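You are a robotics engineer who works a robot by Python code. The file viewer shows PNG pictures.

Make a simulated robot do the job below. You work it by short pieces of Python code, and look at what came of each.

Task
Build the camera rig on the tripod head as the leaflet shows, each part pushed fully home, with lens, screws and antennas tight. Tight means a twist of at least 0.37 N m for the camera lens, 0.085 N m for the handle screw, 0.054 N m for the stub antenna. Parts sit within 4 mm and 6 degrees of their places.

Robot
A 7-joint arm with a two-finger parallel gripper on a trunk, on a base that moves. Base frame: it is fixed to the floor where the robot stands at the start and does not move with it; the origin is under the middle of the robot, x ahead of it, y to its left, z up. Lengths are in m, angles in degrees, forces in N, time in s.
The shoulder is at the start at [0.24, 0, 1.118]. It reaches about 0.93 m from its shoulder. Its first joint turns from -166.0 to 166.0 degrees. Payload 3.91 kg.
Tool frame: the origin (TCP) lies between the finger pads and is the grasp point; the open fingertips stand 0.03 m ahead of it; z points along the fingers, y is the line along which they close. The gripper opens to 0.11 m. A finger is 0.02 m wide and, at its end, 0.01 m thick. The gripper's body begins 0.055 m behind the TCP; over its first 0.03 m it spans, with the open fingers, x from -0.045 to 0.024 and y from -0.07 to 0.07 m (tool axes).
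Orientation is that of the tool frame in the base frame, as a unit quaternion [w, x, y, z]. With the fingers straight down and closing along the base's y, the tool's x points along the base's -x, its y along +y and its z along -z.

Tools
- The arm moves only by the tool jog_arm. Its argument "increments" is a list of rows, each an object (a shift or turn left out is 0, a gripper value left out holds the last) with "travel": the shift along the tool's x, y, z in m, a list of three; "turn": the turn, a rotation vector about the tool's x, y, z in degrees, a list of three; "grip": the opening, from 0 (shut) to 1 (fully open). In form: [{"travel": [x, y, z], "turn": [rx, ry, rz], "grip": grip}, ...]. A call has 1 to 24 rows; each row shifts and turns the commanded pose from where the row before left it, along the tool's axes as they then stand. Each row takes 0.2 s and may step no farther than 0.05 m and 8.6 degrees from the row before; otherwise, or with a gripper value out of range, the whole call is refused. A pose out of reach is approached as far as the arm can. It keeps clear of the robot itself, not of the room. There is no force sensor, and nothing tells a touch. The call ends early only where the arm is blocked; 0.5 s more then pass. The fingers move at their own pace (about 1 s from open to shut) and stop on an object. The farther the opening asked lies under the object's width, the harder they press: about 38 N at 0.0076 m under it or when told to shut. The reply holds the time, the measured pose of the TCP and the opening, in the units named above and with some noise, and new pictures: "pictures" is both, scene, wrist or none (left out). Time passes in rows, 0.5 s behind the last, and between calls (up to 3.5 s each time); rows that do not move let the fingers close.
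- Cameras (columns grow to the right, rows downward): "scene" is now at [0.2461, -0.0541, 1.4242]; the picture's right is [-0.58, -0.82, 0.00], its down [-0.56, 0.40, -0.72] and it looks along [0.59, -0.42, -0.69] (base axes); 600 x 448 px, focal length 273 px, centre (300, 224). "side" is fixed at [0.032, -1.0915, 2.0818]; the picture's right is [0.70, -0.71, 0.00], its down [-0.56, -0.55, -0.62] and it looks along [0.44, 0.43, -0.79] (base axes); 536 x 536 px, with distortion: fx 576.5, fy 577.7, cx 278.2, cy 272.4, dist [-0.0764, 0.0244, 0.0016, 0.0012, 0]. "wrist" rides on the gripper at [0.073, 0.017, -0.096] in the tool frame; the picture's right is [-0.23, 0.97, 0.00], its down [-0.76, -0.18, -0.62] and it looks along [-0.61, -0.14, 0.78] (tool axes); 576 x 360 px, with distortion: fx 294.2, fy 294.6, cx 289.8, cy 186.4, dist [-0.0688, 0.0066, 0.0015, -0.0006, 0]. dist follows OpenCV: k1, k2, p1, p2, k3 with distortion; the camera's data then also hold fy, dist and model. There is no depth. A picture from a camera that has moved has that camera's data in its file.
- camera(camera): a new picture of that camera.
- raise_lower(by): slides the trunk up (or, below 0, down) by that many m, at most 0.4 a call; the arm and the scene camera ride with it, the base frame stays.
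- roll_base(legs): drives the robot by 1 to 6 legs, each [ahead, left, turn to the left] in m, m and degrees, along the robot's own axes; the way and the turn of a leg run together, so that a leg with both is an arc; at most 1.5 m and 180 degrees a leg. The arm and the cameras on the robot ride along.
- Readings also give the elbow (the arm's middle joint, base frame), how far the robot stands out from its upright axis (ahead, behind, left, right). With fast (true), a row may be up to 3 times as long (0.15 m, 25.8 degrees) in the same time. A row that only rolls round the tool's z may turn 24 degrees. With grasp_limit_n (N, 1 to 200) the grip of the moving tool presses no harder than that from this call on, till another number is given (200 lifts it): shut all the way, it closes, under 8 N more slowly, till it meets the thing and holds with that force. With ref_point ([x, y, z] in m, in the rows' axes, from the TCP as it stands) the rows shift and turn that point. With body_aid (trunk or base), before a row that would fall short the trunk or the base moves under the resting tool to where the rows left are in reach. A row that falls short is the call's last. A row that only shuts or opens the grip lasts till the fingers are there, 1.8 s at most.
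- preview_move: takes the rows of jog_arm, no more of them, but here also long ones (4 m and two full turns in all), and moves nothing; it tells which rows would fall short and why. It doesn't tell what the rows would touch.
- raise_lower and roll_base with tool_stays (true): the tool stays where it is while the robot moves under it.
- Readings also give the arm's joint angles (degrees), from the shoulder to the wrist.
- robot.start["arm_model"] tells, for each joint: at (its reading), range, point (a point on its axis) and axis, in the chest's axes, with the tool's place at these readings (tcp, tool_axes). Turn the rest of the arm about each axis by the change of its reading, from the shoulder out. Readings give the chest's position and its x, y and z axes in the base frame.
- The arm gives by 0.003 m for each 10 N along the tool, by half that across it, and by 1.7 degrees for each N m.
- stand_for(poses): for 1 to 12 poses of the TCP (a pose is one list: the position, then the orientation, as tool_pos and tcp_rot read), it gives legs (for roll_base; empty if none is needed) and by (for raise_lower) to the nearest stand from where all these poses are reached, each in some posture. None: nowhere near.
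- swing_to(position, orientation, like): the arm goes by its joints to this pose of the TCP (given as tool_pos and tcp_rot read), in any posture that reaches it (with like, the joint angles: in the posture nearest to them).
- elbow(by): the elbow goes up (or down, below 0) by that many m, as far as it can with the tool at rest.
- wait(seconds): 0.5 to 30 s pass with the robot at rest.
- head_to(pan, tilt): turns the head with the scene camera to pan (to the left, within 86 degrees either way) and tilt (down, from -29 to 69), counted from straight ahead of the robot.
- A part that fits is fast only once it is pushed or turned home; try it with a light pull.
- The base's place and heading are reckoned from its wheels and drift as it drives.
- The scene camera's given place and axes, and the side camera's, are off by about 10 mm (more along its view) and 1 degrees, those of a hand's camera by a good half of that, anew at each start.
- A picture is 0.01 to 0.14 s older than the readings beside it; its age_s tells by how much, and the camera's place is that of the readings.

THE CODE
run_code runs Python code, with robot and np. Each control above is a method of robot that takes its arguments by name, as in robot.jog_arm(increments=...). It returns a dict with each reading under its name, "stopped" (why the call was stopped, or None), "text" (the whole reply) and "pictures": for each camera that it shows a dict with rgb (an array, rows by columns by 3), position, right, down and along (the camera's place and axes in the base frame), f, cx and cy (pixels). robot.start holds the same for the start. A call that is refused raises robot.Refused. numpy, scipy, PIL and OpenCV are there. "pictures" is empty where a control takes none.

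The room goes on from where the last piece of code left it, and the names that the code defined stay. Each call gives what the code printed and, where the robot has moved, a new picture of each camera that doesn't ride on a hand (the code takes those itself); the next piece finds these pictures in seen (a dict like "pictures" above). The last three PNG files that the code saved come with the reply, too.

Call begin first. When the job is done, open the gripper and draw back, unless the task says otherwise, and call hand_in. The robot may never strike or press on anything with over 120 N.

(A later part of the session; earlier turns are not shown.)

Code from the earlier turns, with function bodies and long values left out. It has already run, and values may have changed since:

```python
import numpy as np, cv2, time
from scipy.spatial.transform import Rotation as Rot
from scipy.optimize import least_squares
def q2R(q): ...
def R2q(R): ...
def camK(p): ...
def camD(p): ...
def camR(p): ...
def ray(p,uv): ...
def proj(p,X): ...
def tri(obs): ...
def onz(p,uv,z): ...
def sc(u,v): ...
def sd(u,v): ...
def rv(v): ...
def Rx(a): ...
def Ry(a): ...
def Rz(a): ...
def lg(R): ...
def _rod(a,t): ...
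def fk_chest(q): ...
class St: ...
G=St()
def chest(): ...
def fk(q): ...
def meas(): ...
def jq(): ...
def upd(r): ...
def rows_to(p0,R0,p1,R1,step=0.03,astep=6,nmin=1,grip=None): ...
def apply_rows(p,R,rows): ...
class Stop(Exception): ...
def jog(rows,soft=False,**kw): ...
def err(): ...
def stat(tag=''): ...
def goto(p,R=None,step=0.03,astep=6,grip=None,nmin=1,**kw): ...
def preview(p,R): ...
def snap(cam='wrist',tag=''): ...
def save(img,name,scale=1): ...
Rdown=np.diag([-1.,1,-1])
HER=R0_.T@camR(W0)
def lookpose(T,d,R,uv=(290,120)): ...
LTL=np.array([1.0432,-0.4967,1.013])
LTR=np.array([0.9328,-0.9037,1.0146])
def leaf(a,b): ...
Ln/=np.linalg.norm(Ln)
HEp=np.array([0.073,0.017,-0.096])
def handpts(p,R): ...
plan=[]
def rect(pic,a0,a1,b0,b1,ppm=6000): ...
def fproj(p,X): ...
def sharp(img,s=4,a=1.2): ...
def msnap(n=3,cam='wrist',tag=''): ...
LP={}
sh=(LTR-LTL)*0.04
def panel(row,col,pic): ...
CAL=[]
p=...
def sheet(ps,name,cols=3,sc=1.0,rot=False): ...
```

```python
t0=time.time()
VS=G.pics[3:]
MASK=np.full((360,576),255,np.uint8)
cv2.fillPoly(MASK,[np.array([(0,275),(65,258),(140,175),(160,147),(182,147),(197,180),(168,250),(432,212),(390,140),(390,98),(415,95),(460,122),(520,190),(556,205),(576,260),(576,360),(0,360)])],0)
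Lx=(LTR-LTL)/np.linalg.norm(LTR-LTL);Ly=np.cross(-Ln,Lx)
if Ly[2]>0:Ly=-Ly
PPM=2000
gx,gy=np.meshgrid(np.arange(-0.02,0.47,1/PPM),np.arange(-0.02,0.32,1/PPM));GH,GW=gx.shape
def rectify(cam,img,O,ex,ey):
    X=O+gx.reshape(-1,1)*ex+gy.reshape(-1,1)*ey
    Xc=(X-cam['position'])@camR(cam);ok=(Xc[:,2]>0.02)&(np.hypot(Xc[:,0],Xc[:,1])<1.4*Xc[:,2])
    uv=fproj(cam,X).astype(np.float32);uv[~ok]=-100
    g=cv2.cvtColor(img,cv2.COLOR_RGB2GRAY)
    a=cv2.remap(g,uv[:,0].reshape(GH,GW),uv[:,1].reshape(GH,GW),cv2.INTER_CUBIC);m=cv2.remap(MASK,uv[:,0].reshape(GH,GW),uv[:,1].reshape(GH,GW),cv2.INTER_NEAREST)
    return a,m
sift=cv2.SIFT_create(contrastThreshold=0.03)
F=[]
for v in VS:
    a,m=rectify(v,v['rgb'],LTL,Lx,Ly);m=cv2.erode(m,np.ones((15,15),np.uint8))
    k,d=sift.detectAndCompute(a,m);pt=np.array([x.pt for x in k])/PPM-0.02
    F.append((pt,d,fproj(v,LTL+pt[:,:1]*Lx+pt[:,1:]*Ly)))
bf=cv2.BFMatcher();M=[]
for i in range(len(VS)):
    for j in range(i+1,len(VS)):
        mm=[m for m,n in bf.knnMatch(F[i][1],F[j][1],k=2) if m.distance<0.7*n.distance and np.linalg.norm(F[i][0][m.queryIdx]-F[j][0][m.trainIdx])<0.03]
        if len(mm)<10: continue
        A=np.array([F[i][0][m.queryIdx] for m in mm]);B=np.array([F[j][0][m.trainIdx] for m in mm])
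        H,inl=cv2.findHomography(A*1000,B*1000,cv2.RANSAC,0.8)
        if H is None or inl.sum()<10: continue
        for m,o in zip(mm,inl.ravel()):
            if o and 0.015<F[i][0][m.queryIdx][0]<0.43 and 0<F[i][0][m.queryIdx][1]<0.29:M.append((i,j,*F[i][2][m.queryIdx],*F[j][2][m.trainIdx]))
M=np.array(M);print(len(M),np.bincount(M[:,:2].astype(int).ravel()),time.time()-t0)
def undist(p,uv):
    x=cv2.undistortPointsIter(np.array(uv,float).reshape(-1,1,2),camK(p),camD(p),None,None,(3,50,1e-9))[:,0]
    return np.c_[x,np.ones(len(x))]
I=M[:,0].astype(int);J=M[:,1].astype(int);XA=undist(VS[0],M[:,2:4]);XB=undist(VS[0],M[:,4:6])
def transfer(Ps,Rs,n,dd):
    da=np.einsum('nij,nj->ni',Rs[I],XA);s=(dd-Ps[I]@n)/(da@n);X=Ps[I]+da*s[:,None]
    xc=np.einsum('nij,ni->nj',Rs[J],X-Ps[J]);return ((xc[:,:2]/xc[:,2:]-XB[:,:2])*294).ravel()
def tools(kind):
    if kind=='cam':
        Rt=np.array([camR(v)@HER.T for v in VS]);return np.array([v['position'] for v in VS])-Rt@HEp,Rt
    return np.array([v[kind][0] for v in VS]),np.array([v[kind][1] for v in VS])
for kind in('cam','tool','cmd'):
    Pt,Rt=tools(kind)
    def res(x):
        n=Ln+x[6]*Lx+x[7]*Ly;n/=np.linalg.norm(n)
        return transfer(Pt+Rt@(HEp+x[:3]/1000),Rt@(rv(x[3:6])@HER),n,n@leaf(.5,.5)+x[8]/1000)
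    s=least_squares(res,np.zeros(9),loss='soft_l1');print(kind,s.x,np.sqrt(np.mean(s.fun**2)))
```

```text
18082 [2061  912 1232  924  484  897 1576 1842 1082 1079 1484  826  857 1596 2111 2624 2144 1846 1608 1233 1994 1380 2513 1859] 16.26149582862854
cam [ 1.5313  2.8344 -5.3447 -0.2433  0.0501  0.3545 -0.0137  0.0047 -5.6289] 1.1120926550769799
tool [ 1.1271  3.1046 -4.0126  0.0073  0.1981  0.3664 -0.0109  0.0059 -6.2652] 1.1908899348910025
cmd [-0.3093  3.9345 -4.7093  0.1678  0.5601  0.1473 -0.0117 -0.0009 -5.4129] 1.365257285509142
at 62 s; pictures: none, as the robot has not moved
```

```python
from scipy.sparse import lil_matrix
t0=time.time()
Pt,Rt=tools('cam');N=len(VS)
def unpack(x):
    n=Ln+x[6]*Lx+x[7]*Ly;n/=np.linalg.norm(n);y=x[9:].reshape(N,6)
    P=Pt+y[:,:3]/1000;R=Rot.from_rotvec(np.radians(y[:,3:])).as_matrix()@Rt
    return n,P,R,y
def res(x):
    n,P,R,y=unpack(x)
    return np.r_[transfer(P+R@(HEp+x[:3]/1000),R@(rv(x[3:6])@HER),n,n@leaf(.5,.5)+x[8]/1000)/0.6,(y/np.array([.8,.8,.8,.1,.1,.1])).ravel()]
s=least_squares(res,np.zeros(9+6*N),loss='soft_l1',x_scale='jac',max_nfev=25);print(s.x[:9],np.sqrt(np.mean((s.fun[:-6*N]*.6)**2)),time.time()-t0)
n,P,R,y=unpack(s.x);BAx=s.x
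cov=np.linalg.inv(s.jac.T@s.jac);print('sd',np.sqrt(np.diag(cov))[:15])
for kind in('cam','tool','cmd'):
    Pk,Rk=tools(kind);dp=(P-Pk)*1000;dr=np.array([lg(a@b.T) for a,b in zip(R,Rk)])
    print(kind,dp.mean(0),dp.std(0),dr.mean(0),dr.std(0))
    if kind=='cmd':print(np.c_[dp,dr].round(2))
print(y.round(2))
```

```text
[ 1.0043  3.2987 -4.9176 -0.137   0.1581  0.3419 -0.014   0.0062 -5.9641] 0.27424192449468093 37.310455083847046
sd [0.3502 0.3346 1.2527 0.0358 0.0351 0.0933 0.001  0.0006 1.0817 0.3002 0.2705 0.2936 0.0324 0.043  0.0308]
cam [-0.008  -0.0113  0.0194] [0.5516 0.5101 0.6016] [ 0.0065 -0.0039  0.0075] [0.0576 0.059  0.0649]
tool [ 0.3071  0.192  -1.2416] [0.7067 0.5949 0.4638] [-0.085   0.0695 -0.0823] [0.1104 0.1297 0.1026]
cmd [ 0.2332  0.1703 -1.3633] [0.8065 0.666  0.7281] [-0.1877  0.1444 -0.0795] [0.1555 0.1385 0.1092]
[[-0.47 -0.83  0.04  0.12  0.36 -0.22]
 [-0.48  0.57 -1.35 -0.37  0.13  0.01]
 [ 0.45  0.2  -0.72 -0.37  0.13  0.02]
 [-1.4  -0.1  -1.68 -0.39  0.1   0.  ]
 [ 1.01  0.55 -1.85 -0.32  0.23  0.07]
 [-0.    0.9  -0.72 -0.36  0.21  0.01]
 [ 1.08  1.27 -1.33 -0.36  0.13 -0.  ]
 [ 0.56  0.2  -0.57 -0.37  0.12  0.02]
 [ 1.73 -0.31 -2.13 -0.37  0.15  0.  ]
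 [ 2.21 -0.23 -1.52 -0.05  0.26 -0.22]
 [-0.53  1.33 -2.52 -0.06  0.25 -0.21]
 [ 0.07  0.88 -1.56 -0.07  0.24 -0.24]
 [-0.04 -0.02 -1.84 -0.04  0.26 -0.2 ]
 [ 0.   -0.11 -2.48 -0.07 -0.06 -0.07]
 [-0.09 -0.69 -0.54 -0.06  0.38 -0.14]
 [ 0.1  -0.04 -0.82 -0.27  0.35 -0.02]
 [-0.31  0.07 -0.97 -0.1   0.09 -0.08]
 [ 0.65 -0.86 -0.92 -0.28  0.19 -0.11]
 [ 1.16 -0.41 -1.26 -0.15  0.08 -0.19]
 [ 0.79 -0.   -1.72 -0.16 -0.15 -0.02]
 [ 0.1   0.01 -1.19  0.05 -0.07 -0.11]
 [-0.66  0.46 -0.16  0.03 -0.08  0.17]
 [-0.74 -0.47 -2.2  -0.3  -0.01 -0.22]
 [ 0.4   1.73 -2.72 -0.2   0.17 -0.16]]
[[ 0.16  0.51  0.73 -0.06  0.1  -0.  ]
 [-0.71  0.14  0.6   0.03 -0.07  0.07]
 [ 1.01 -0.29 -1.02 -0.1   0.04  0.1 ]
 [-1.06  0.45 -0.45 -0.03 -0.04 -0.04]
 [-0.21  0.23  0.06  0.05  0.05 -0.01]
 [-0.79 -0.78  1.67  0.01  0.05 -0.08]
 [-0.03  0.73 -0.83 -0.01 -0.01  0.08]
 [-0.26 -0.85 -0.28  0.03  0.03 -0.07]
 [ 0.2  -0.72  0.49  0.09  0.02 -0.06]
 [-0.19  0.08 -0.77  0.13  0.   -0.03]
 [ 0.75 -0.16 -0.2  -0.01  0.02 -0.05]
 [-0.06  0.19 -0.49 -0.07 -0.11 -0.05]
 [ 0.   -0.65  0.63  0.   -0.03  0.11]
 [ 0.67  0.22  0.19  0.   -0.07  0.03]
 [-0.35 -0.87  0.57  0.04  0.04 -0.02]
 [-0.3  -0.04 -0.63  0.06  0.06 -0.04]
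 [ 0.63  0.28 -0.11 -0.02 -0.08 -0.  ]
 [ 0.12  1.19 -0.19  0.02 -0.12 -0.05]
 [-0.06 -0.37  0.15 -0.09  0.04  0.14]
 [ 0.55 -0.35 -0.21 -0.03  0.06  0.05]
 [-0.09  0.27  0.15 -0.    0.02  0.09]
 [-1.13  0.25  0.46  0.01 -0.07  0.06]
 [ 0.75  0.12  0.41 -0.03  0.02 -0.07]
 [ 0.22  0.16 -0.45  0.12 -0.05  0.05]]
at 62 s; pictures: none, as the robot has not moved
```

```python
# nominal mount as the readings have it
Rs=[v['tool'][1].T@camR(v) for v in VS];HERn=Rot.from_matrix(Rs).mean().as_matrix()
HEpn=np.mean([v['tool'][1].T@(v['position']-v['tool'][0]) for v in VS],0)
# true camera relative to given camera
Rc_true=rv(BAx[3:6])@HER; pc_true=HEp+BAx[:3]/1000
dR=HER.T@Rc_true; dp=HER.T@(pc_true-HEp)
CR=HERn@dR; CP=HEpn+HERn@dp
print(HEpn,CP,CR)
def fuse(v,usecmd=True):
    Rc=camR(v['raw'] if 'raw' in v else v)@HERn.T; pos=v['raw']['position'] if 'raw' in v else v['position']
    R=Rot.from_matrix([Rc,v['tool'][1]]).mean(weights=[4,1]).as_matrix()
    pc=pos-Rc@HEpn
    ps=[pc,v['tool'][0]]+([v['cmd'][0]] if usecmd else [])
    return np.average(ps,0,weights=[1,1,0.7][:len(ps)]),R
def setpose(v,p,R):
    v['tp']=p;v['tR']=R;v['position']=p+R@CP;M=R@CR;v['right'],v['down'],v['along']=M.T
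def fix(v,usecmd=True):
    if 'raw' not in v: v['raw']={k:v[k] for k in('position','right','down','along')}
    setpose(v,*fuse(v,usecmd));return v
for v in G.pics: fix(v)
for v,p_,R_ in zip(VS,P,R):
    cpos=p_+R_@pc_true;cR=R_@Rc_true;tR=cR@CR.T
    v['e']=np.r_[(v['tp']-(cpos-tR@CP))*1000,lg(v['tR']@tR.T)]
    setpose(v,cpos-tR@CP,tR)
print(np.mean([v['e'] for v in VS],0),np.std([v['e'] for v in VS],0))
Lnn=n;Ld=n@leaf(.5,.5)+BAx[8]/1000
def look(n=2,tag='',usecmd=True): return fix(msnap(n,'wrist',tag),usecmd)
def relpose(a,b):
    ga=cv2.cvtColor(a['rgb'],cv2.COLOR_RGB2GRAY);gb=cv2.cvtColor(b['rgb'],cv2.COLOR_RGB2GRAY)
    pts=cv2.goodFeaturesToTrack(ga,300,0.02,8,mask=cv2.erode(MASK,np.ones((25,25),np.uint8)))[:,0]
    xa=undist(a,pts);d=xa@camR(a).T;X=a['position']+d*((Ld-a['position']@Lnn)/(d@Lnn))[:,None]
    g=fproj(b,X).astype(np.float32)
    q,st,e=cv2.calcOpticalFlowPyrLK(ga,gb,pts,g,winSize=(15,15),maxLevel=1,flags=cv2.OPTFLOW_USE_INITIAL_FLOW);ok=st.ravel()>0
    def res(x):
        c=dict(a);setpose(c,a['tp']+x[:3]/1000,rv(x[3:])@a['tR']);return (fproj(c,X[ok])-q[ok]).ravel()
    s=least_squares(res,np.zeros(6),loss='soft_l1',f_scale=.1);return s.x
R=Rz(-15.3)@Ry(-30)@Rdown;p=lookpose(leaf(.55,.45),0.2,R,(295,115));goto(p,R);upd(robot.wait(seconds=1));a=look(3)
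for d in [(0,0,0),(0,.5,0),(0,1,0),(0,1.5,0),(0,1.5,1),(0,1.5,2),(-1,1.5,2),(-2,1.5,2),(-2,4,2),(0,0,0),(0,8,0),(0,0,0)]:
    goto(p+np.array(d)/1000);b=look(3);x=relpose(a,b)
    print(d,(x[:3]-d).round(2),x[3:].round(2),'tool',((b['tool'][0]-a['tool'][0])*1000-x[:3]).round(1),'cam',((b['raw']['position']-a['raw']['position'])*1000-x[:3]).round(1))
```

```text
[ 0.073   0.0175 -0.0948] [ 0.074   0.0208 -0.0997] [[-0.2327 -0.7622 -0.6041]
 [ 0.9725 -0.1834 -0.1433]
 [-0.0016 -0.6209  0.7839]]
[ 0.1074 -0.1423  0.0873 -0.0075  0.0035 -0.0079] [0.4552 0.3741 0.3144 0.05   0.0489 0.0601]
(0, 0, 0) [-0.    0.02 -0.  ] [ 0. -0. -0.] tool [ 0. -0.  0.] cam [0.  0.1 0.1]
(0, 0.5, 0) [-0.03 -0.51  0.04] [0.01 0.   0.01] tool [ 0.  0. -0.] cam [0.  0.  0.1]
(0, 1, 0) [ 0.83 -0.54 -0.01] [-0.01  0.    0.01] tool [0.4 0.9 1.2] cam [-1.4 -1.1 -0.9]
(0, 1.5, 0) [ 1.51 -0.85  0.05] [-0.    0.01  0.  ] tool [-0.   0.6  0.4] cam [-1.3  0.3 -0.8]
(0, 1.5, 1) [ 1.22 -1.14  0.12] [-0.02 -0.02 -0.01] tool [0.1 0.  0.1] cam [-0.6 -1.  -0.5]
(0, 1.5, 2) [ 1.2  -1.19  0.12] [-0.02 -0.02 -0.02] tool [-0.7  1.4  1.7] cam [-0.8 -0.2  0.2]
(-1, 1.5, 2) [ 2.24 -1.14  0.22] [ 0.01 -0.01  0.01] tool [-0.6  1.4  1.6] cam [-0.8 -0.3  0.1]
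(-2, 1.5, 2) [ 1.37 -0.52  0.2 ] [-0.02 -0.02  0.01] tool [-0.4  0.1  1.4] cam [-0.9  0.4 -1. ]
(-2, 4, 2) [ 2.08 -0.92  0.33] [-0.   -0.01  0.02] tool [-0.1  1.2  1.9] cam [-1.4 -0.8  0.4]
(0, 0, 0) [ 1.41 -0.81  0.85] [ 0.02 -0.01 -0.01] tool [-0.1  0.8  0.1] cam [-0.7 -0.6 -0.1]
(0, 8, 0) [ 1.77 -1.1   0.59] [-0.02  0.03  0.04] tool [ 0.1  0.4 -0.6] cam [-1.5 -1.2  0.4]
(0, 0, 0) [ 1.58 -0.09  0.59] [ 0.03 -0.   -0.01] tool [-0.1  1.2  0.7] cam [-1.5 -0.5 -0.5]
at 70 s; pictures: scene, side
```

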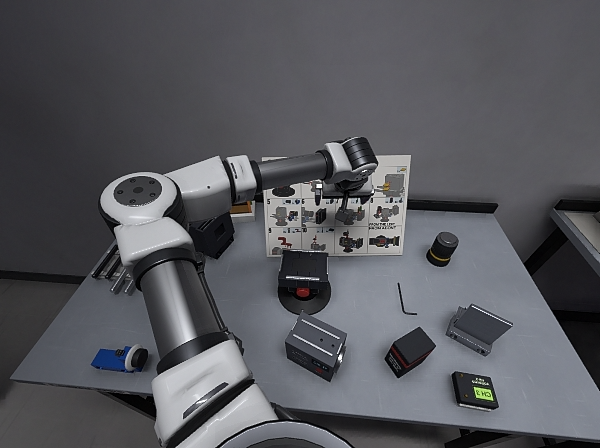

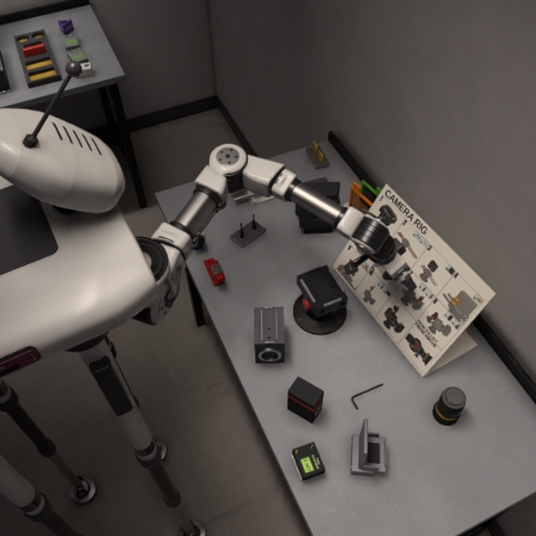

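```python
t0=time.time()
a=look(3);prev=np.zeros(3)
for ax in (1,0,2):
    for k in [0.4,0.8,1.2,1.6,2.0,2.4,2.8,2.4,2.0,1.6,1.2,0.8,0.4,0]:
        d=np.zeros(3);d[ax]=k
        goto(p+d/1000);b=look(2);x=relpose(a,b)
        print(d,x[:3].round(2),x[3:].round(2),'tool',((b['tool'][0]-a['tool'][0])*1000).round(1),jq(),G.last['chest position'])
print(time.time()-t0)
```

```text
[0.  0.4 0. ] [-0.09 -0.42 -0.19] [-0.03 -0.02  0.01] tool [-0.1 -0.3  0.2] [-39.   99.9  94.1 104.1 109.7  72.4 108.4] [0.24, -0.3881, 1.1191]
[0.  0.8 0. ] [0.19 0.59 0.86] [-0.04 -0.04  0.03] tool [0.8 0.5 0.8] [-39.1 100.   94.  104.1 109.6  72.4 108.5] [0.24, -0.3881, 1.1191]
[0.  1.2 0. ] [0.15 0.54 0.85] [-0.04 -0.03  0.01] tool [0.7 0.4 0.8] [-39.1 100.   94.  104.1 109.6  72.4 108.5] [0.24, -0.3881, 1.1191]
[0.  1.6 0. ] [-0.49  1.82  0.86] [-0.05 -0.    0.  ] tool [0.1 1.3 0.9] [-39.4 100.   94.  104.4 109.6  72.4 108.5] [0.24, -0.3881, 1.1191]
[0. 2. 0.] [-0.49  1.86  0.95] [-0.03 -0.03  0.02] tool [0.2 1.3 0.9] [-39.4 100.   94.  104.4 109.6  72.4 108.5] [0.24, -0.3881, 1.1191]
[0.  2.4 0. ] [-0.31  2.59  0.13] [-0.04 -0.01  0.01] tool [-0.9  2.4  1.1] [-39.4 100.   94.1 104.4 109.6  72.3 108.5] [0.24, -0.3881, 1.1191]
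[0.  2.8 0. ] [-0.38  2.26  0.49] [-0.03 -0.01  0.02] tool [-0.9  2.3  1.2] [-39.4 100.   94.  104.4 109.6  72.3 108.5] [0.24, -0.3881, 1.1191]
[0.  2.4 0. ] [-0.34  2.27  0.55] [-0.03 -0.02  0.02] tool [-0.9  2.3  1.3] [-39.4 100.   94.  104.4 109.6  72.3 108.5] [0.24, -0.3881, 1.1191]
[0. 2. 0.] [-0.34  2.28  0.53] [-0.03 -0.02  0.02] tool [-0.9  2.3  1.3] [-39.4 100.   94.  104.4 109.6  72.3 108.5] [0.24, -0.3881, 1.1191]
[0.  1.6 0. ] [-0.34  2.28  0.51] [-0.03 -0.02  0.02] tool [-0.9  2.3  1.3] [-39.4 100.   94.  104.4 109.6  72.3 108.5] [0.24, -0.3881, 1.1191]
[0.  1.2 0. ] [-0.74  1.24  0.47] [-0.04 -0.02  0.01] tool [-0.2  0.6  0.3] [-39.3 100.   94.1 104.3 109.6  72.4 108.4] [0.24, -0.3881, 1.1191]
[0.  0.8 0. ] [0.27 0.93 0.46] [-0.03 -0.03  0.01] tool [0.2 0.3 0.2] [-39.2 100.   94.1 104.1 109.6  72.3 108.5] [0.24, -0.3881, 1.1191]
[0.  0.4 0. ] [0.18 0.94 0.45] [-0.03 -0.03  0.02] tool [0.1 0.3 0.1] [-39.2 100.   94.1 104.1 109.6  72.3 108.5] [0.24, -0.3881, 1.1191]
[0. 0. 0.] [ 0.91 -0.38  0.45] [-0.04 -0.02  0.  ] tool [-0.2 -0.2  1. ] [-39.  100.   94.1 103.9 109.6  72.3 108.6] [0.24, -0.3882, 1.1191]
[0.4 0.  0. ] [ 0.83 -0.28  0.39] [-0.03 -0.03  0.02] tool [-0.2 -0.1  0.9] [-39.  100.   94.1 103.9 109.6  72.3 108.6] [0.24, -0.3881, 1.1191]
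[0.8 0.  0. ] [ 0.83 -0.31  0.36] [-0.04 -0.04  0.01] tool [-0.2 -0.1  0.9] [-39.  100.   94.1 103.9 109.6  72.3 108.6] [0.24, -0.3881, 1.1191]
[1.2 0.  0. ] [ 0.85 -0.32  0.35] [-0.04 -0.03  0.01] tool [-0.2 -0.2  0.9] [-39.  100.   94.1 103.9 109.6  72.3 108.6] [0.24, -0.3881, 1.1191]
[1.6 0.  0. ] [ 1.84 -0.52 -0.6 ] [-0.04 -0.01  0.03] tool [ 1.6 -1.6  0.5] [-38.9  99.9  94.2 103.7 109.7  72.2 108.6] [0.24, -0.3881, 1.1191]
[2. 0. 0.] [ 1.78 -0.62 -0.64] [-0.04 -0.04  0.02] tool [ 1.5 -1.7  0.5] [-38.9  99.9  94.2 103.7 109.7  72.2 108.6] [0.24, -0.3881, 1.1191]
[2.4 0.  0. ] [ 1.78 -0.64 -0.65] [-0.04 -0.03  0.01] tool [ 1.5 -1.7  0.5] [-38.9  99.9  94.2 103.7 109.7  72.2 108.6] [0.24, -0.3881, 1.1191]
[2.8 0.  0. ] [ 3.07 -0.06 -0.52] [-0.03 -0.03  0.03] tool [ 2.4 -0.2 -0.4] [-38.9  99.9  94.2 103.5 109.6  72.1 108.8] [0.24, -0.3881, 1.1191]
[2.4 0.  0. ] [ 1.99 -0.46  0.05] [-0.03 -0.06  0.  ] tool [ 3.1 -0.8  1. ] [-38.9  99.9  94.2 103.6 109.6  72.2 108.7] [0.24, -0.3881, 1.1191]
[2. 0. 0.] [ 2.03 -1.17 -0.24] [-0.04 -0.03  0.  ] tool [ 2.4 -2.  -1.1] [-38.8  99.9  94.2 103.6 109.6  72.2 108.7] [0.24, -0.3881, 1.1191]
[1.6 0.  0. ] [ 1.05 -0.97 -0.43] [-0.03 -0.01 -0.01] tool [ 0.9 -1.9 -1.2] [-38.9  99.9  94.2 103.8 109.7  72.3 108.5] [0.24, -0.3881, 1.1191]
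[1.2 0.  0. ] [ 1.16 -0.83 -0.33] [-0.03 -0.03  0.01] tool [ 1.  -1.9 -1.1] [-38.9 100.   94.2 103.8 109.7  72.3 108.5] [0.24, -0.3881, 1.1191]
[0.8 0.  0. ] [ 1.18 -0.82 -0.32] [-0.03 -0.03  0.01] tool [ 1.1 -1.8 -1.1] [-38.9 100.   94.2 103.8 109.6  72.3 108.5] [0.24, -0.3881, 1.1191]
[0.4 0.  0. ] [ 1.18 -0.83 -0.34] [-0.03 -0.03  0.01] tool [ 1.1 -1.9 -1.1] [-38.9 100.   94.2 103.8 109.6  72.3 108.5] [0.24, -0.3881, 1.1191]
[0. 0. 0.] [ 1.17 -0.85 -0.36] [-0.04 -0.02  0.01] tool [ 1.  -1.9 -1.1] [-38.9 100.   94.2 103.8 109.6  72.3 108.5] [0.24, -0.3881, 1.1191]
[0.  0.  0.4] [ 0.19 -0.62  0.65] [-0.04 -0.05 -0.  ] tool [ 0.4 -1.1  1.5] [-39.  100.1  94.1 104.  109.6  72.3 108.5] [0.24, -0.3881, 1.1191]
[0.  0.  0.8] [ 0.17 -0.51  0.7 ] [-0.03 -0.04  0.01] tool [ 0.5 -1.1  1.5] [-39.  100.1  94.1 104.  109.6  72.4 108.5] [0.24, -0.3881, 1.1191]
[0.  0.  1.2] [ 0.16 -0.52  0.72] [-0.03 -0.04  0.02] tool [ 0.5 -1.1  1.5] [-39.  100.1  94.1 104.  109.6  72.3 108.5] [0.24, -0.3881, 1.1191]
[0.  0.  1.6] [ 0.2  -0.61  1.63] [-0.04 -0.03  0.01] tool [ 0.8 -0.6  2. ] [-39.  100.1  94.  104.  109.5  72.4 108.5] [0.24, -0.3881, 1.1191]
[0. 0. 2.] [ 0.26 -0.51  1.67] [-0.04 -0.03  0.  ] tool [ 0.8 -0.5  2. ] [-39.  100.1  94.  104.  109.5  72.4 108.5] [0.24, -0.3881, 1.1191]
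[0.  0.  2.4] [ 0.24 -0.53  1.68] [-0.04 -0.03  0.01] tool [ 0.8 -0.6  2. ] [-39.  100.1  94.  104.  109.5  72.4 108.5] [0.24, -0.3881, 1.1191]
[0.  0.  2.8] [ 0.24 -0.57  2.63] [-0.04 -0.03  0.  ] tool [ 1.2 -1.1  3.4] [-39.  100.2  93.9 104.  109.4  72.4 108.5] [0.24, -0.3881, 1.1191]
[0.  0.  2.4] [ 0.26 -0.45  1.78] [-0.04 -0.02  0.01] tool [-0.1 -0.2  1.4] [-39.  100.1  94.  103.9 109.4  72.4 108.5] [0.24, -0.3881, 1.1191]
[0. 0. 2.] [ 0.23 -0.51  1.66] [-0.05 -0.02 -0.  ] tool [-0.2 -0.3  1.4] [-39.  100.1  94.  104.  109.4  72.4 108.5] [0.24, -0.3881, 1.1191]
[0.  0.  1.6] [ 0.16 -0.54  1.72] [-0.03 -0.04  0.01] tool [-0.2 -0.2  1.4] [-39.  100.1  94.  104.  109.4  72.4 108.5] [0.24, -0.3881, 1.1191]
[0.  0.  1.2] [ 0.22 -0.53  1.72] [-0.04 -0.03  0.01] tool [-0.2 -0.2  1.4] [-39.  100.1  94.  104.  109.4  72.4 108.5] [0.24, -0.3881, 1.1191]
[0.  0.  0.8] [ 0.24 -0.48  0.71] [-0.04 -0.02  0.02] tool [ 0.6 -0.7  1.6] [-39.  100.1  94.1 104.  109.5  72.3 108.5] [0.24, -0.3881, 1.1191]
[0.  0.  0.4] [ 0.14 -0.53  0.7 ] [-0.05 -0.03  0.01] tool [ 0.6 -0.8  1.6] [-39.  100.1  94.1 104.  109.5  72.3 108.5] [0.24, -0.3881, 1.1191]
[0. 0. 0.] [ 0.17 -0.51  0.66] [-0.05 -0.03  0.  ] tool [ 0.6 -0.8  1.6] [-39.  100.1  94.1 104.  109.5  72.3 108.5] [0.24, -0.3881, 1.1191]
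69.78526782989502
at 85 s; pictures: scene, side
```

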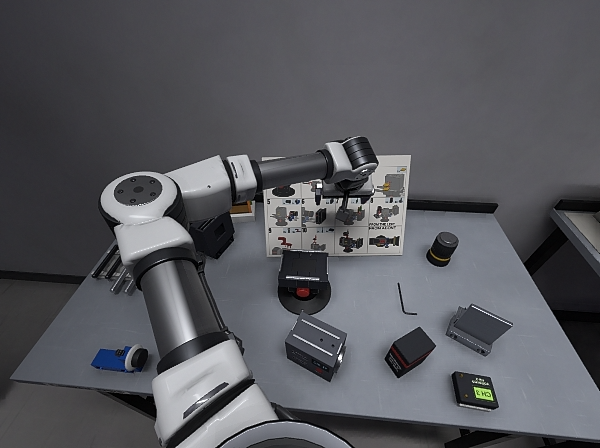

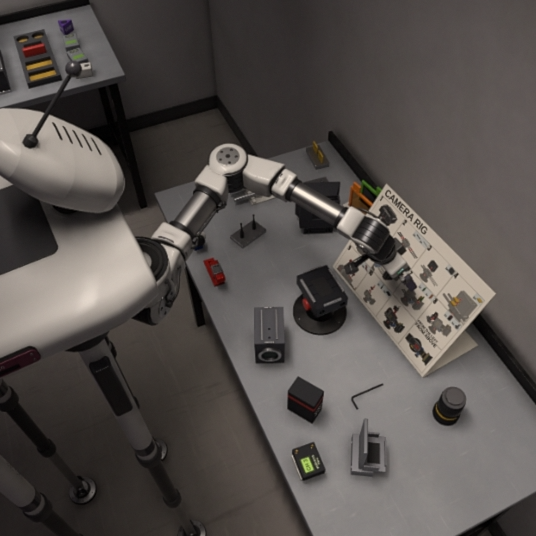

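```python
HC=np.array([0.755,-0.56,0.85])
def Rt(yaw,pit=0,roll=0): return Rz(-20+yaw)@Ry(-pit)@Rdown@Rz(roll)
HV=[]
for yaw,pit,d,T in [(0,-10,.2,HC),(0,25,.22,HC+[-.02,.0,0]),(45,25,.24,HC),(90,30,.22,HC+[-.02,-.05,-0.01]),(90,-5,.22,HC),(-55,30,.24,HC+[.02,.05,-0.01])]:
    R=Rt(yaw,pit);p=lookpose(T,d,R,(295,115));H=handpts(p,R)
    t=preview(p,R);print(p,H[:,2].min().round(3),((H-LTL)@Ln).min().round(3),t)
    if 'every row' not in t or H[:,2].min()<0.895 or ((H-LTL)@Ln).min()<0.04: continue
    goto(G.cp+[0,0,.02]);goto(p+[0,0,.03],R);goto(p,R);upd(robot.wait(seconds=.5));HV.append(look());stat()
sheet(HV,'a.png',2,1.5)
```

```text
[ 0.7588 -0.5633  0.9357] 0.904 0.15 every row is in reach
 t 89.0 p [ 0.7596 -0.5605  0.9354] err mm [ 0.8  2.8 -0.3] deg [-0.46 -0.01  0.26] w 0.11 q [-51.6  97.3  92.7 107.4  75.7  91.1 128. ]
[ 0.6781 -0.5396  0.9358] 0.904 0.22 every row is in reach
 t 92.3 p [ 0.6769 -0.54    0.9357] err mm [-1.2 -0.4 -0.1] deg [-0.12  0.17 -0.08] w 0.11 q [-70.1  98.6  91.6 146.2 111.1  75.2 102.5]
[ 0.6859 -0.5909  0.9488] 0.917 0.18 every row is in reach
 t 95.9 p [ 0.685  -0.5906  0.9492] err mm [-0.9  0.3  0.4] deg [-0.33 -0.04  0.01] w 0.11 q [-46.3 103.5  92.4 134.5 101.2  94.8  49.8]
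[ 0.7121 -0.6737  0.9202] 0.889 0.114 every row is in reach
[ 0.752  -0.569   0.9546] 0.924 0.122 every row is in reach
 t 100.0 p [ 0.7523 -0.5699  0.9541] err mm [ 0.3 -0.9 -0.5] deg [-0.01  0.02 -0.04] w 0.11 q [-56.5  92.3  85.  115.1  82.9  89.3  34.2]
[ 0.7545 -0.4286  0.9318] 0.901 0.143 would fall short: row 5 (row 5: joint 7 at its end (1 is at the shoulder); short by 0.025 m and 26.0 degrees; another posture of the arm reaches the last pose; with body_aid the robot looks for a place from which the rows are in reach)
at 100 s; pictures: scene, side, a.png
```

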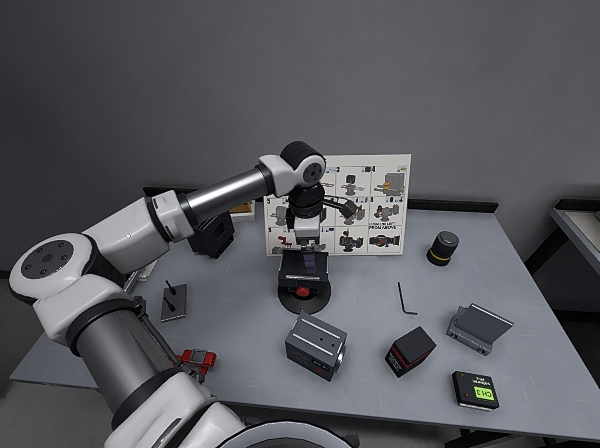

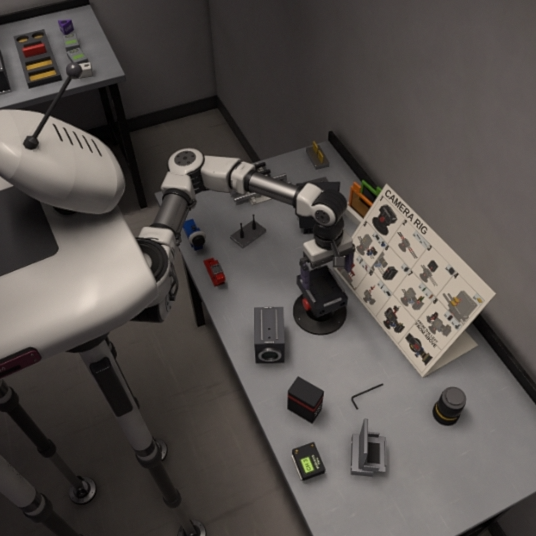

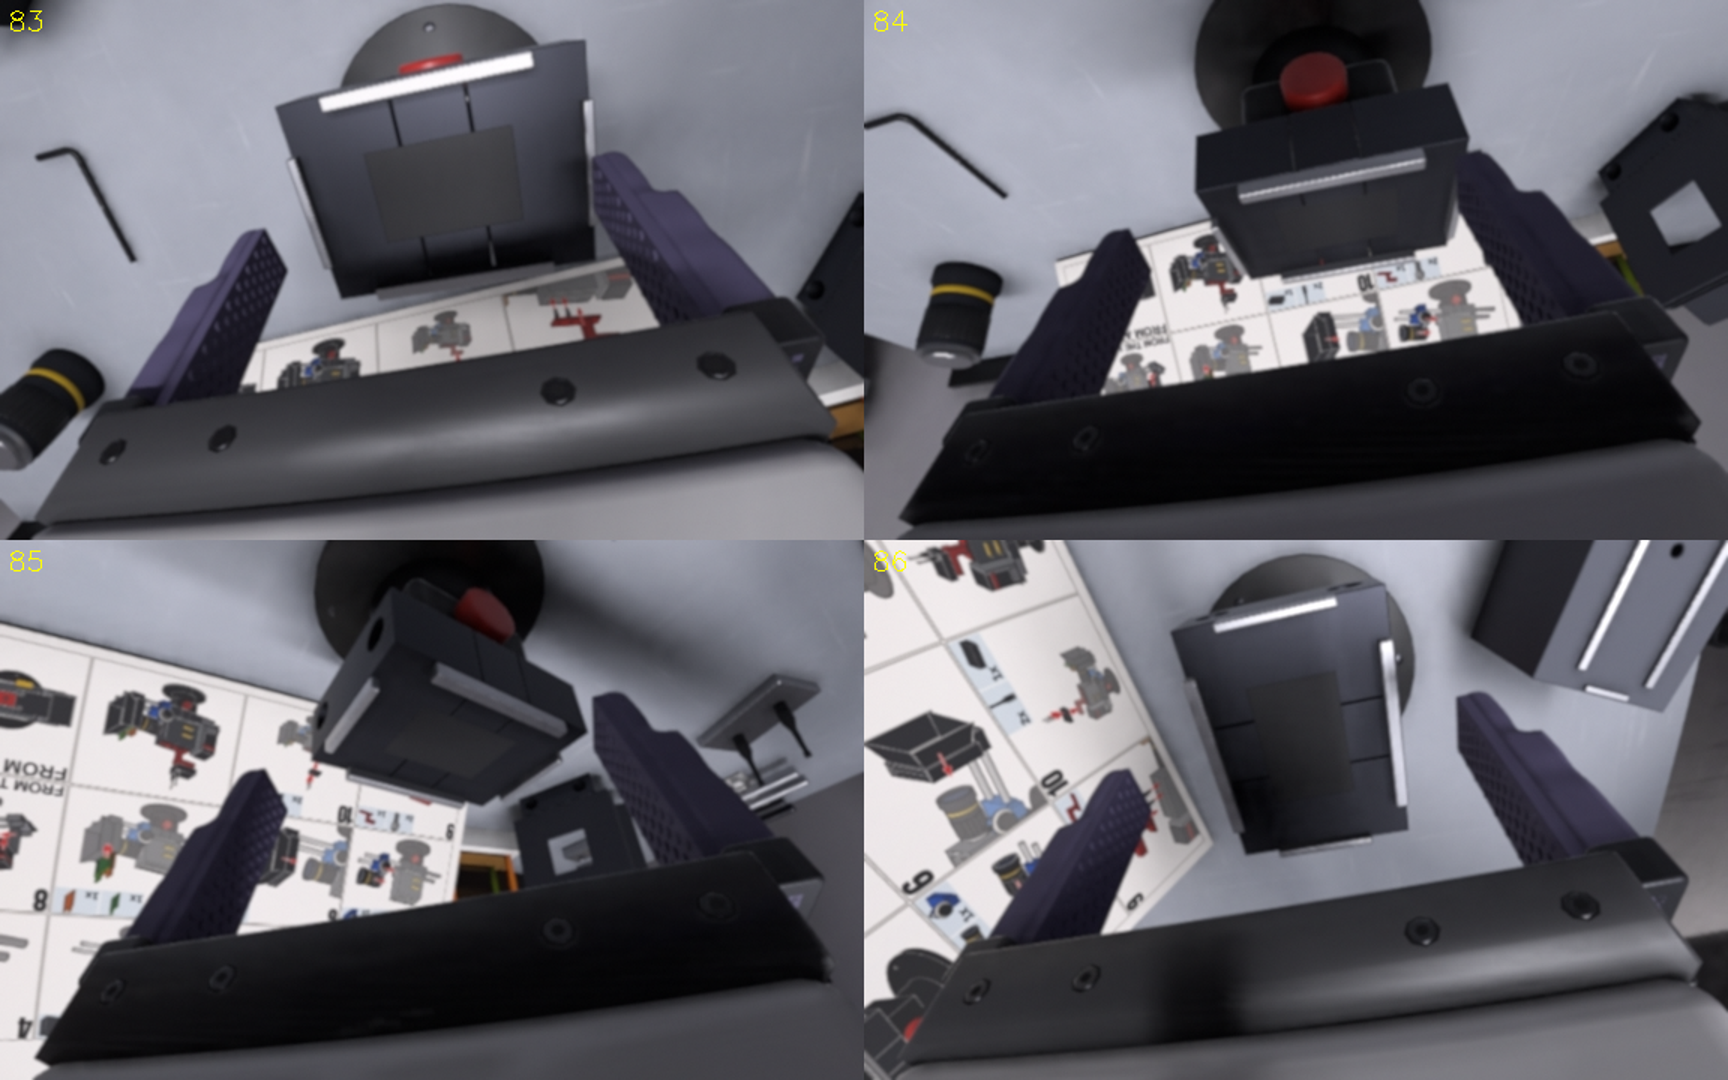

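```python
from scipy.ndimage import map_coordinates, gaussian_filter
PI=G.pics
def s15(u,v): return ((u%864+.5)/1.5-.5,(v%540+.5)/1.5-.5)
cs={}
for n,obs in dict(FR=[(83,277,107),(86,1385,587),(84,1197,190)],FL=[(83,584,41),(86,1408,829),(84,1468,137)],BR=[(83,340,298),(86,1172,632),(84,1250,279)],BL=[(86,1247,854),(84,1446,245)]).items():
    cs[n],e=tri([(PI[i],s15(u,v)) for i,u,v in obs]);print(n,cs[n],e)
# edge primitives: each is (points Nx3, list of face normals or None, name)
def seg(a,b,nrm=None,n=12,m=0.1):
    t=np.linspace(m,1-m,n)[:,None];a=np.array(a,float);b=np.array(b,float)
    return dict(P=a+(b-a)*t,T=np.tile(b-a,(n,1)),N=nrm,line=np.array([a+(b-a)*s for s in np.linspace(0,1,12)]))
def circ(c,ax,r,n=24,a0=0,a1=360,nrm=None,e1=None):
    ax=np.array(ax,float);ax/=np.linalg.norm(ax)
    if e1 is None: e1=np.array([0,0,1.]) if abs(ax[2])<.9 else np.array([1.,0,0])
    e1=e1-ax*(ax@e1);e1/=np.linalg.norm(e1);e2=np.cross(ax,e1)
    t=np.radians(a0+(a1-a0)*(np.arange(n)+.5)/n)[:,None];tl=np.radians(np.linspace(a0,a1,40))[:,None]
    return dict(P=np.array(c)+r*(np.cos(t)*e1+np.sin(t)*e2),T=-np.sin(t)*e1+np.cos(t)*e2,N=nrm,line=np.array(c)+r*(np.cos(tl)*e1+np.sin(tl)*e2))
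def cyl(a,b,r,cam,n=14,m=0.05):
    a=np.array(a,float);b=np.array(b,float);ax=(b-a)/np.linalg.norm(b-a);w=cam-a;w=w-ax*(w@ax);D=np.linalg.norm(w);w/=D;s=np.cross(ax,w)
    c=min(r/D,.99);return [seg(a+r*(c*w+k*np.sqrt(1-c*c)*s),b+r*(c*w+k*np.sqrt(1-c*c)*s),None,n,m) for k in(1,-1)]
def box(lo,hi,cam=None,sil=False,n=10,skip=()):
    lo=np.array(lo,float);hi=np.array(hi,float);out=[];E=np.eye(3)
    for a in range(3):
        b,c=[i for i in range(3) if i!=a]
        for sb in(0,1):
            for sc_ in(0,1):
                nm='xyz'[b]+'-+'[sb]+'xyz'[c]+'-+'[sc_]
                if any(k in nm for k in skip): continue
                p=lo.copy();p[b]=(lo,hi)[sb][b];p[c]=(lo,hi)[sc_][c];q=p.copy();q[a]=hi[a]
                e=seg(p,q,[E[b]*(2*sb-1),E[c]*(2*sc_-1)],n);e['sil']=sil;out.append(e)
    return out
def visible(e,cam):
    if e['N'] is None: return True
    d=cam-e['P'].mean(0);d=d/np.linalg.norm(d);v=[n@d>0.0 for n in e['N']]
    return sum(v)==1 if e.get('sil') else any(v)
def T4(p=(0,0,0),R=np.eye(3)):
    T=np.eye(4);T[:3,:3]=R;T[:3,3]=p;return T
def ap(T,X): return np.array(X,float)@T[:3,:3].T+T[:3,3]
inv=np.linalg.inv
def gimg(v):
    if 'g' not in v: v['g']=gaussian_filter(np.sqrt(v['rgb'].astype(np.float32)+2)*16,(0.6,0.6,0))
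    return v['g']
def fit(model,x0,views,free=None,rng=(6,3,2),mask=True,thr=1.2,prior=None,dshift=0,verbose=True):
    """model(x,view)->(T,edges-function(cam_local)); x dict"""
    x=dict(x0);free=list(x0) if free is None else free
    if isinstance(free,str): free=free.split()
    def pts(x,v):
        T,ef=model(x,v);cam=ap(inv(T),v['position']);es=ef(cam)
        return T,es,cam
    for rg in rng:
        obs=[]
        for v in views:
            T,es,cam=pts(x,v);g=gimg(v)
            if not es: obs.append(None);continue
            vis=np.concatenate([np.full(len(e['P']),visible(e,cam)) for e in es])
            P=np.vstack([e['P'] for e in es]);Tn=np.vstack([e['T'] for e in es]);Tn=Tn/np.linalg.norm(Tn,axis=1)[:,None]
            uv=fproj(v,ap(T,P));t=fproj(v,ap(T,P+Tn*1e-4))-uv;t/=np.linalg.norm(t,axis=1)[:,None]+1e-12;nn=np.c_[-t[:,1],t[:,0]]
            s=np.arange(-rg-1,rg+1.01,.25);prof=0
            for k in(-1,0,1):
                S=uv[:,None]+s[None,:,None]*nn[:,None]+k*t[:,None]
                prof=prof+np.stack([map_coordinates(g[...,c],[S[...,1],S[...,0]],order=1,mode='nearest') for c in range(3)],-1)/3
            lin=(prof/16)**2
            gr=np.linalg.norm(prof[:,4:]-prof[:,:-4],axis=-1)/np.sqrt(3);gl=np.linalg.norm(lin[:,4:]-lin[:,:-4],axis=-1);ss=s[2:-2]
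            k=(gl*np.exp(-.5*(ss/rg)**2)).argmax(1);ii=np.arange(len(k))
            for _ in range(4): k=np.clip(k+(gl[ii,np.clip(k+1,0,len(ss)-1)]>gl[ii,k])-1*(gl[ii,np.clip(k-1,0,len(ss)-1)]>gl[ii,k]),0,len(ss)-1)
            ok=vis&(k>0)&(k<len(ss)-1)&(gr[ii,k]>thr);k=np.clip(k,1,len(ss)-2)
            a,b,c=gl[ii,k-1],gl[ii,k],gl[ii,k+1];off=ss[k]+.25*np.clip(.5*(a-c)/(a-2*b+c-1e-9),-1,1)
            h,w=g.shape[:2];ok&=(uv[:,0]>3)&(uv[:,0]<w-4)&(uv[:,1]>3)&(uv[:,1]<h-4)
            if mask and v.get('cam')=='wrist': ok&=vmask(v)[np.clip(uv[:,1].astype(int),0,h-1),np.clip(uv[:,0].astype(int),0,w-1)]>0
            obs.append((ok,uv+off[:,None]*nn,nn,np.clip(gr[ii,k]/8,.15,1)));v['_obs']=obs[-1]
        def res(y):
            xx=dict(x);xx.update(zip(free,y));r=[]
            for j,(v,o) in enumerate(zip(views,obs)):
                if o is None: continue
                T,es,cam=pts(xx,v);X=ap(T,np.vstack([e['P'] for e in es]))
                if dshift: X=X-y[len(free)+3*j:len(free)+3*j+3]/1000
                r.append((((fproj(v,X)-o[1])*o[2]).sum(1)*o[3])[o[0]])
            if prior: r.append([(xx[k]-m)/s*.5 for k,(m,s) in prior.items()])
            if dshift: r.append(y[len(free):]/dshift*.5)
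            r.append((y[:len(free)]-y0[:len(free)])*.01)
            return np.concatenate(r)
        y0=np.r_[[x[k] for k in free],np.zeros(3*len(views) if dshift else 0)]
        s=least_squares(res,y0,loss='soft_l1',f_scale=.4,max_nfev=15,diff_step=None,x_scale=1.0);x.update(zip(free,map(float,s.x)))
    if verbose:
        sd=np.sqrt(np.diag(np.linalg.pinv(s.jac.T@s.jac)))*.5
        print('fit n',[int(o[0].sum()) for o in obs if o is not None],'med %.2f'%np.median(abs(s.fun)),' '.join('%s=%.2f(%.2f)'%(k,x[k],d) for k,d in zip(free,sd)))
        if dshift: print(' shifts',s.x[len(free):].reshape(-1,3).round(1).tolist())
    return x
def vmask(v): return v['mask'] if 'mask' in v else MASK
def enh(img,gam=0.6): return ((img/255.)**gam*255).astype(np.uint8)
def crop(v,c=None,hw=(100,70),sc=4,lines=(),dots=(),gam=0.6,grid=20):
    h,w=v['rgb'].shape[:2]
    if c is None: c=(w/2,h/2)
    if len(c)==3: c=fproj(v,c)[0]
    x0=int(np.clip(c[0]-hw[0],0,max(0,w-2*hw[0])));y0=int(np.clip(c[1]-hw[1],0,max(0,h-2*hw[1])))
    im=enh(cv2.resize(v['rgb'][y0:y0+2*hw[1],x0:x0+2*hw[0]],None,fx=sc,fy=sc,interpolation=cv2.INTER_CUBIC),gam).copy()
    f=lambda uv:((np.clip(uv,-2000,2000)-[x0,y0]+.5)*sc-.5)
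    for L in lines: cv2.polylines(im,[(f(L)*16).astype(np.int32)],False,(0,255,0),1,cv2.LINE_AA,4)
    for d in dots: cv2.circle(im,tuple(int(a) for a in f(d)),2,(255,0,255),-1)
    if grid:
        for u in range(-(-x0//grid)*grid,x0+2*hw[0],grid):
            X=int((u-x0+.5)*sc);cv2.line(im,(X,0),(X,7),(255,255,0),1);cv2.putText(im,str(u),(X-12,19),0,.38,(255,255,0),1)
        for u in range(-(-y0//grid)*grid,y0+2*hw[1],grid):
            X=int((u-y0+.5)*sc);cv2.line(im,(0,X),(7,X),(255,255,0),1);cv2.putText(im,str(u),(9,X+4),0,.38,(255,255,0),1)
    cv2.putText(im,'#%s o=(%d,%d) x%g'%(v.get('id',''),x0,y0,sc),(40,im.shape[0]-8),0,.5,(0,255,255),1)
    v['_crop']=(x0,y0,sc);return im
def tile(ims,name,cols=2):
    H=max(i.shape[0] for i in ims);W=max(i.shape[1] for i in ims)
    ims=[np.pad(i,((0,H-i.shape[0]),(0,W-i.shape[1]),(0,0))) for i in ims];cols=min(cols,len(ims))
    while len(ims)%cols: ims.append(ims[0]*0)
    save(np.vstack([np.hstack(ims[i:i+cols]) for i in range(0,len(ims),cols)]),name)
def show(model,x,views,name='a.png',hw=(130,90),sc=3,cols=2,dots=False,c=None,gam=.6):
    ims=[]
    for v in views:
        T,ef=model(x,v);cam=ap(inv(T),v['position']);es=[e for e in ef(cam) if visible(e,cam)]
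        L=[fproj(v,ap(T,e['line'])) for e in es];A=np.vstack(L)
        ims.append(crop(v,(A.min(0)+A.max(0))/2 if c is None else c,hw,sc,L,v['_obs'][1][v['_obs'][0]] if dots and '_obs' in v else (),gam))
    tile(ims,name,cols)
def TX(x): return T4(np.array([x['x'],x['y'],x['z']])/1000,Rz(x['a'])@Ry(x.get('b',0))@Rx(x.get('c',0)))
mm=lambda *a:np.array(a,float)/1000
def m_head(x,v): return TX(x),lambda cam:box(mm(-x['L']/2,-x['W']/2,-x['H']),mm(x['L']/2,x['W']/2,0))
c0=np.mean(list(cs.values()),0)*1000;d=cs['FR']-cs['FL']
xh=dict(x=c0[0],y=c0[1],z=c0[2],a=np.degrees(np.arctan2(d[1],d[0])),b=0,c=0,L=np.linalg.norm(d)*1000,W=np.linalg.norm(cs['FR']-cs['BR'])*1000,H=30);print(xh)
xh=fit(m_head,xh,HV,rng=(4,2,1.5),dshift=.4);show(m_head,xh,HV)
```

```text
FR [ 0.6945 -0.5929  0.8677] [0.0002 0.0001 0.0001]
FL [ 0.7379 -0.4836  0.8679] [0.0002 0.0001 0.0003]
BR [ 0.776  -0.6264  0.8683] [0.0001 0.0003 0.0002]
BL [ 0.8199 -0.5163  0.8682] [0. 0.]
{'x': np.float64(757.0592788763765), 'y': np.float64(-554.8204401446308), 'z': np.float64(868.0052203643817), 'a': np.float64(-111.69179104963277), 'b': 0, 'c': 0, 'L': np.float64(117.59555262463441), 'W': np.float64(88.1514449953947), 'H': 30}
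fit n [48, 54, 73, 65] med 0.25 x=755.85(0.40) y=-554.41(0.33) z=868.49(0.61) a=-111.70(0.06) b=-0.24(0.15) c=0.00(0.18) L=118.69(0.39) W=86.38(0.33) H=34.78(0.27)
 shifts [[-0.1, -0.3, -0.1], [-0.3, 0.2, 0.3], [0.3, 0.5, -0.4], [0.1, -0.3, 0.1]]
at 100 s; pictures: a.png
```

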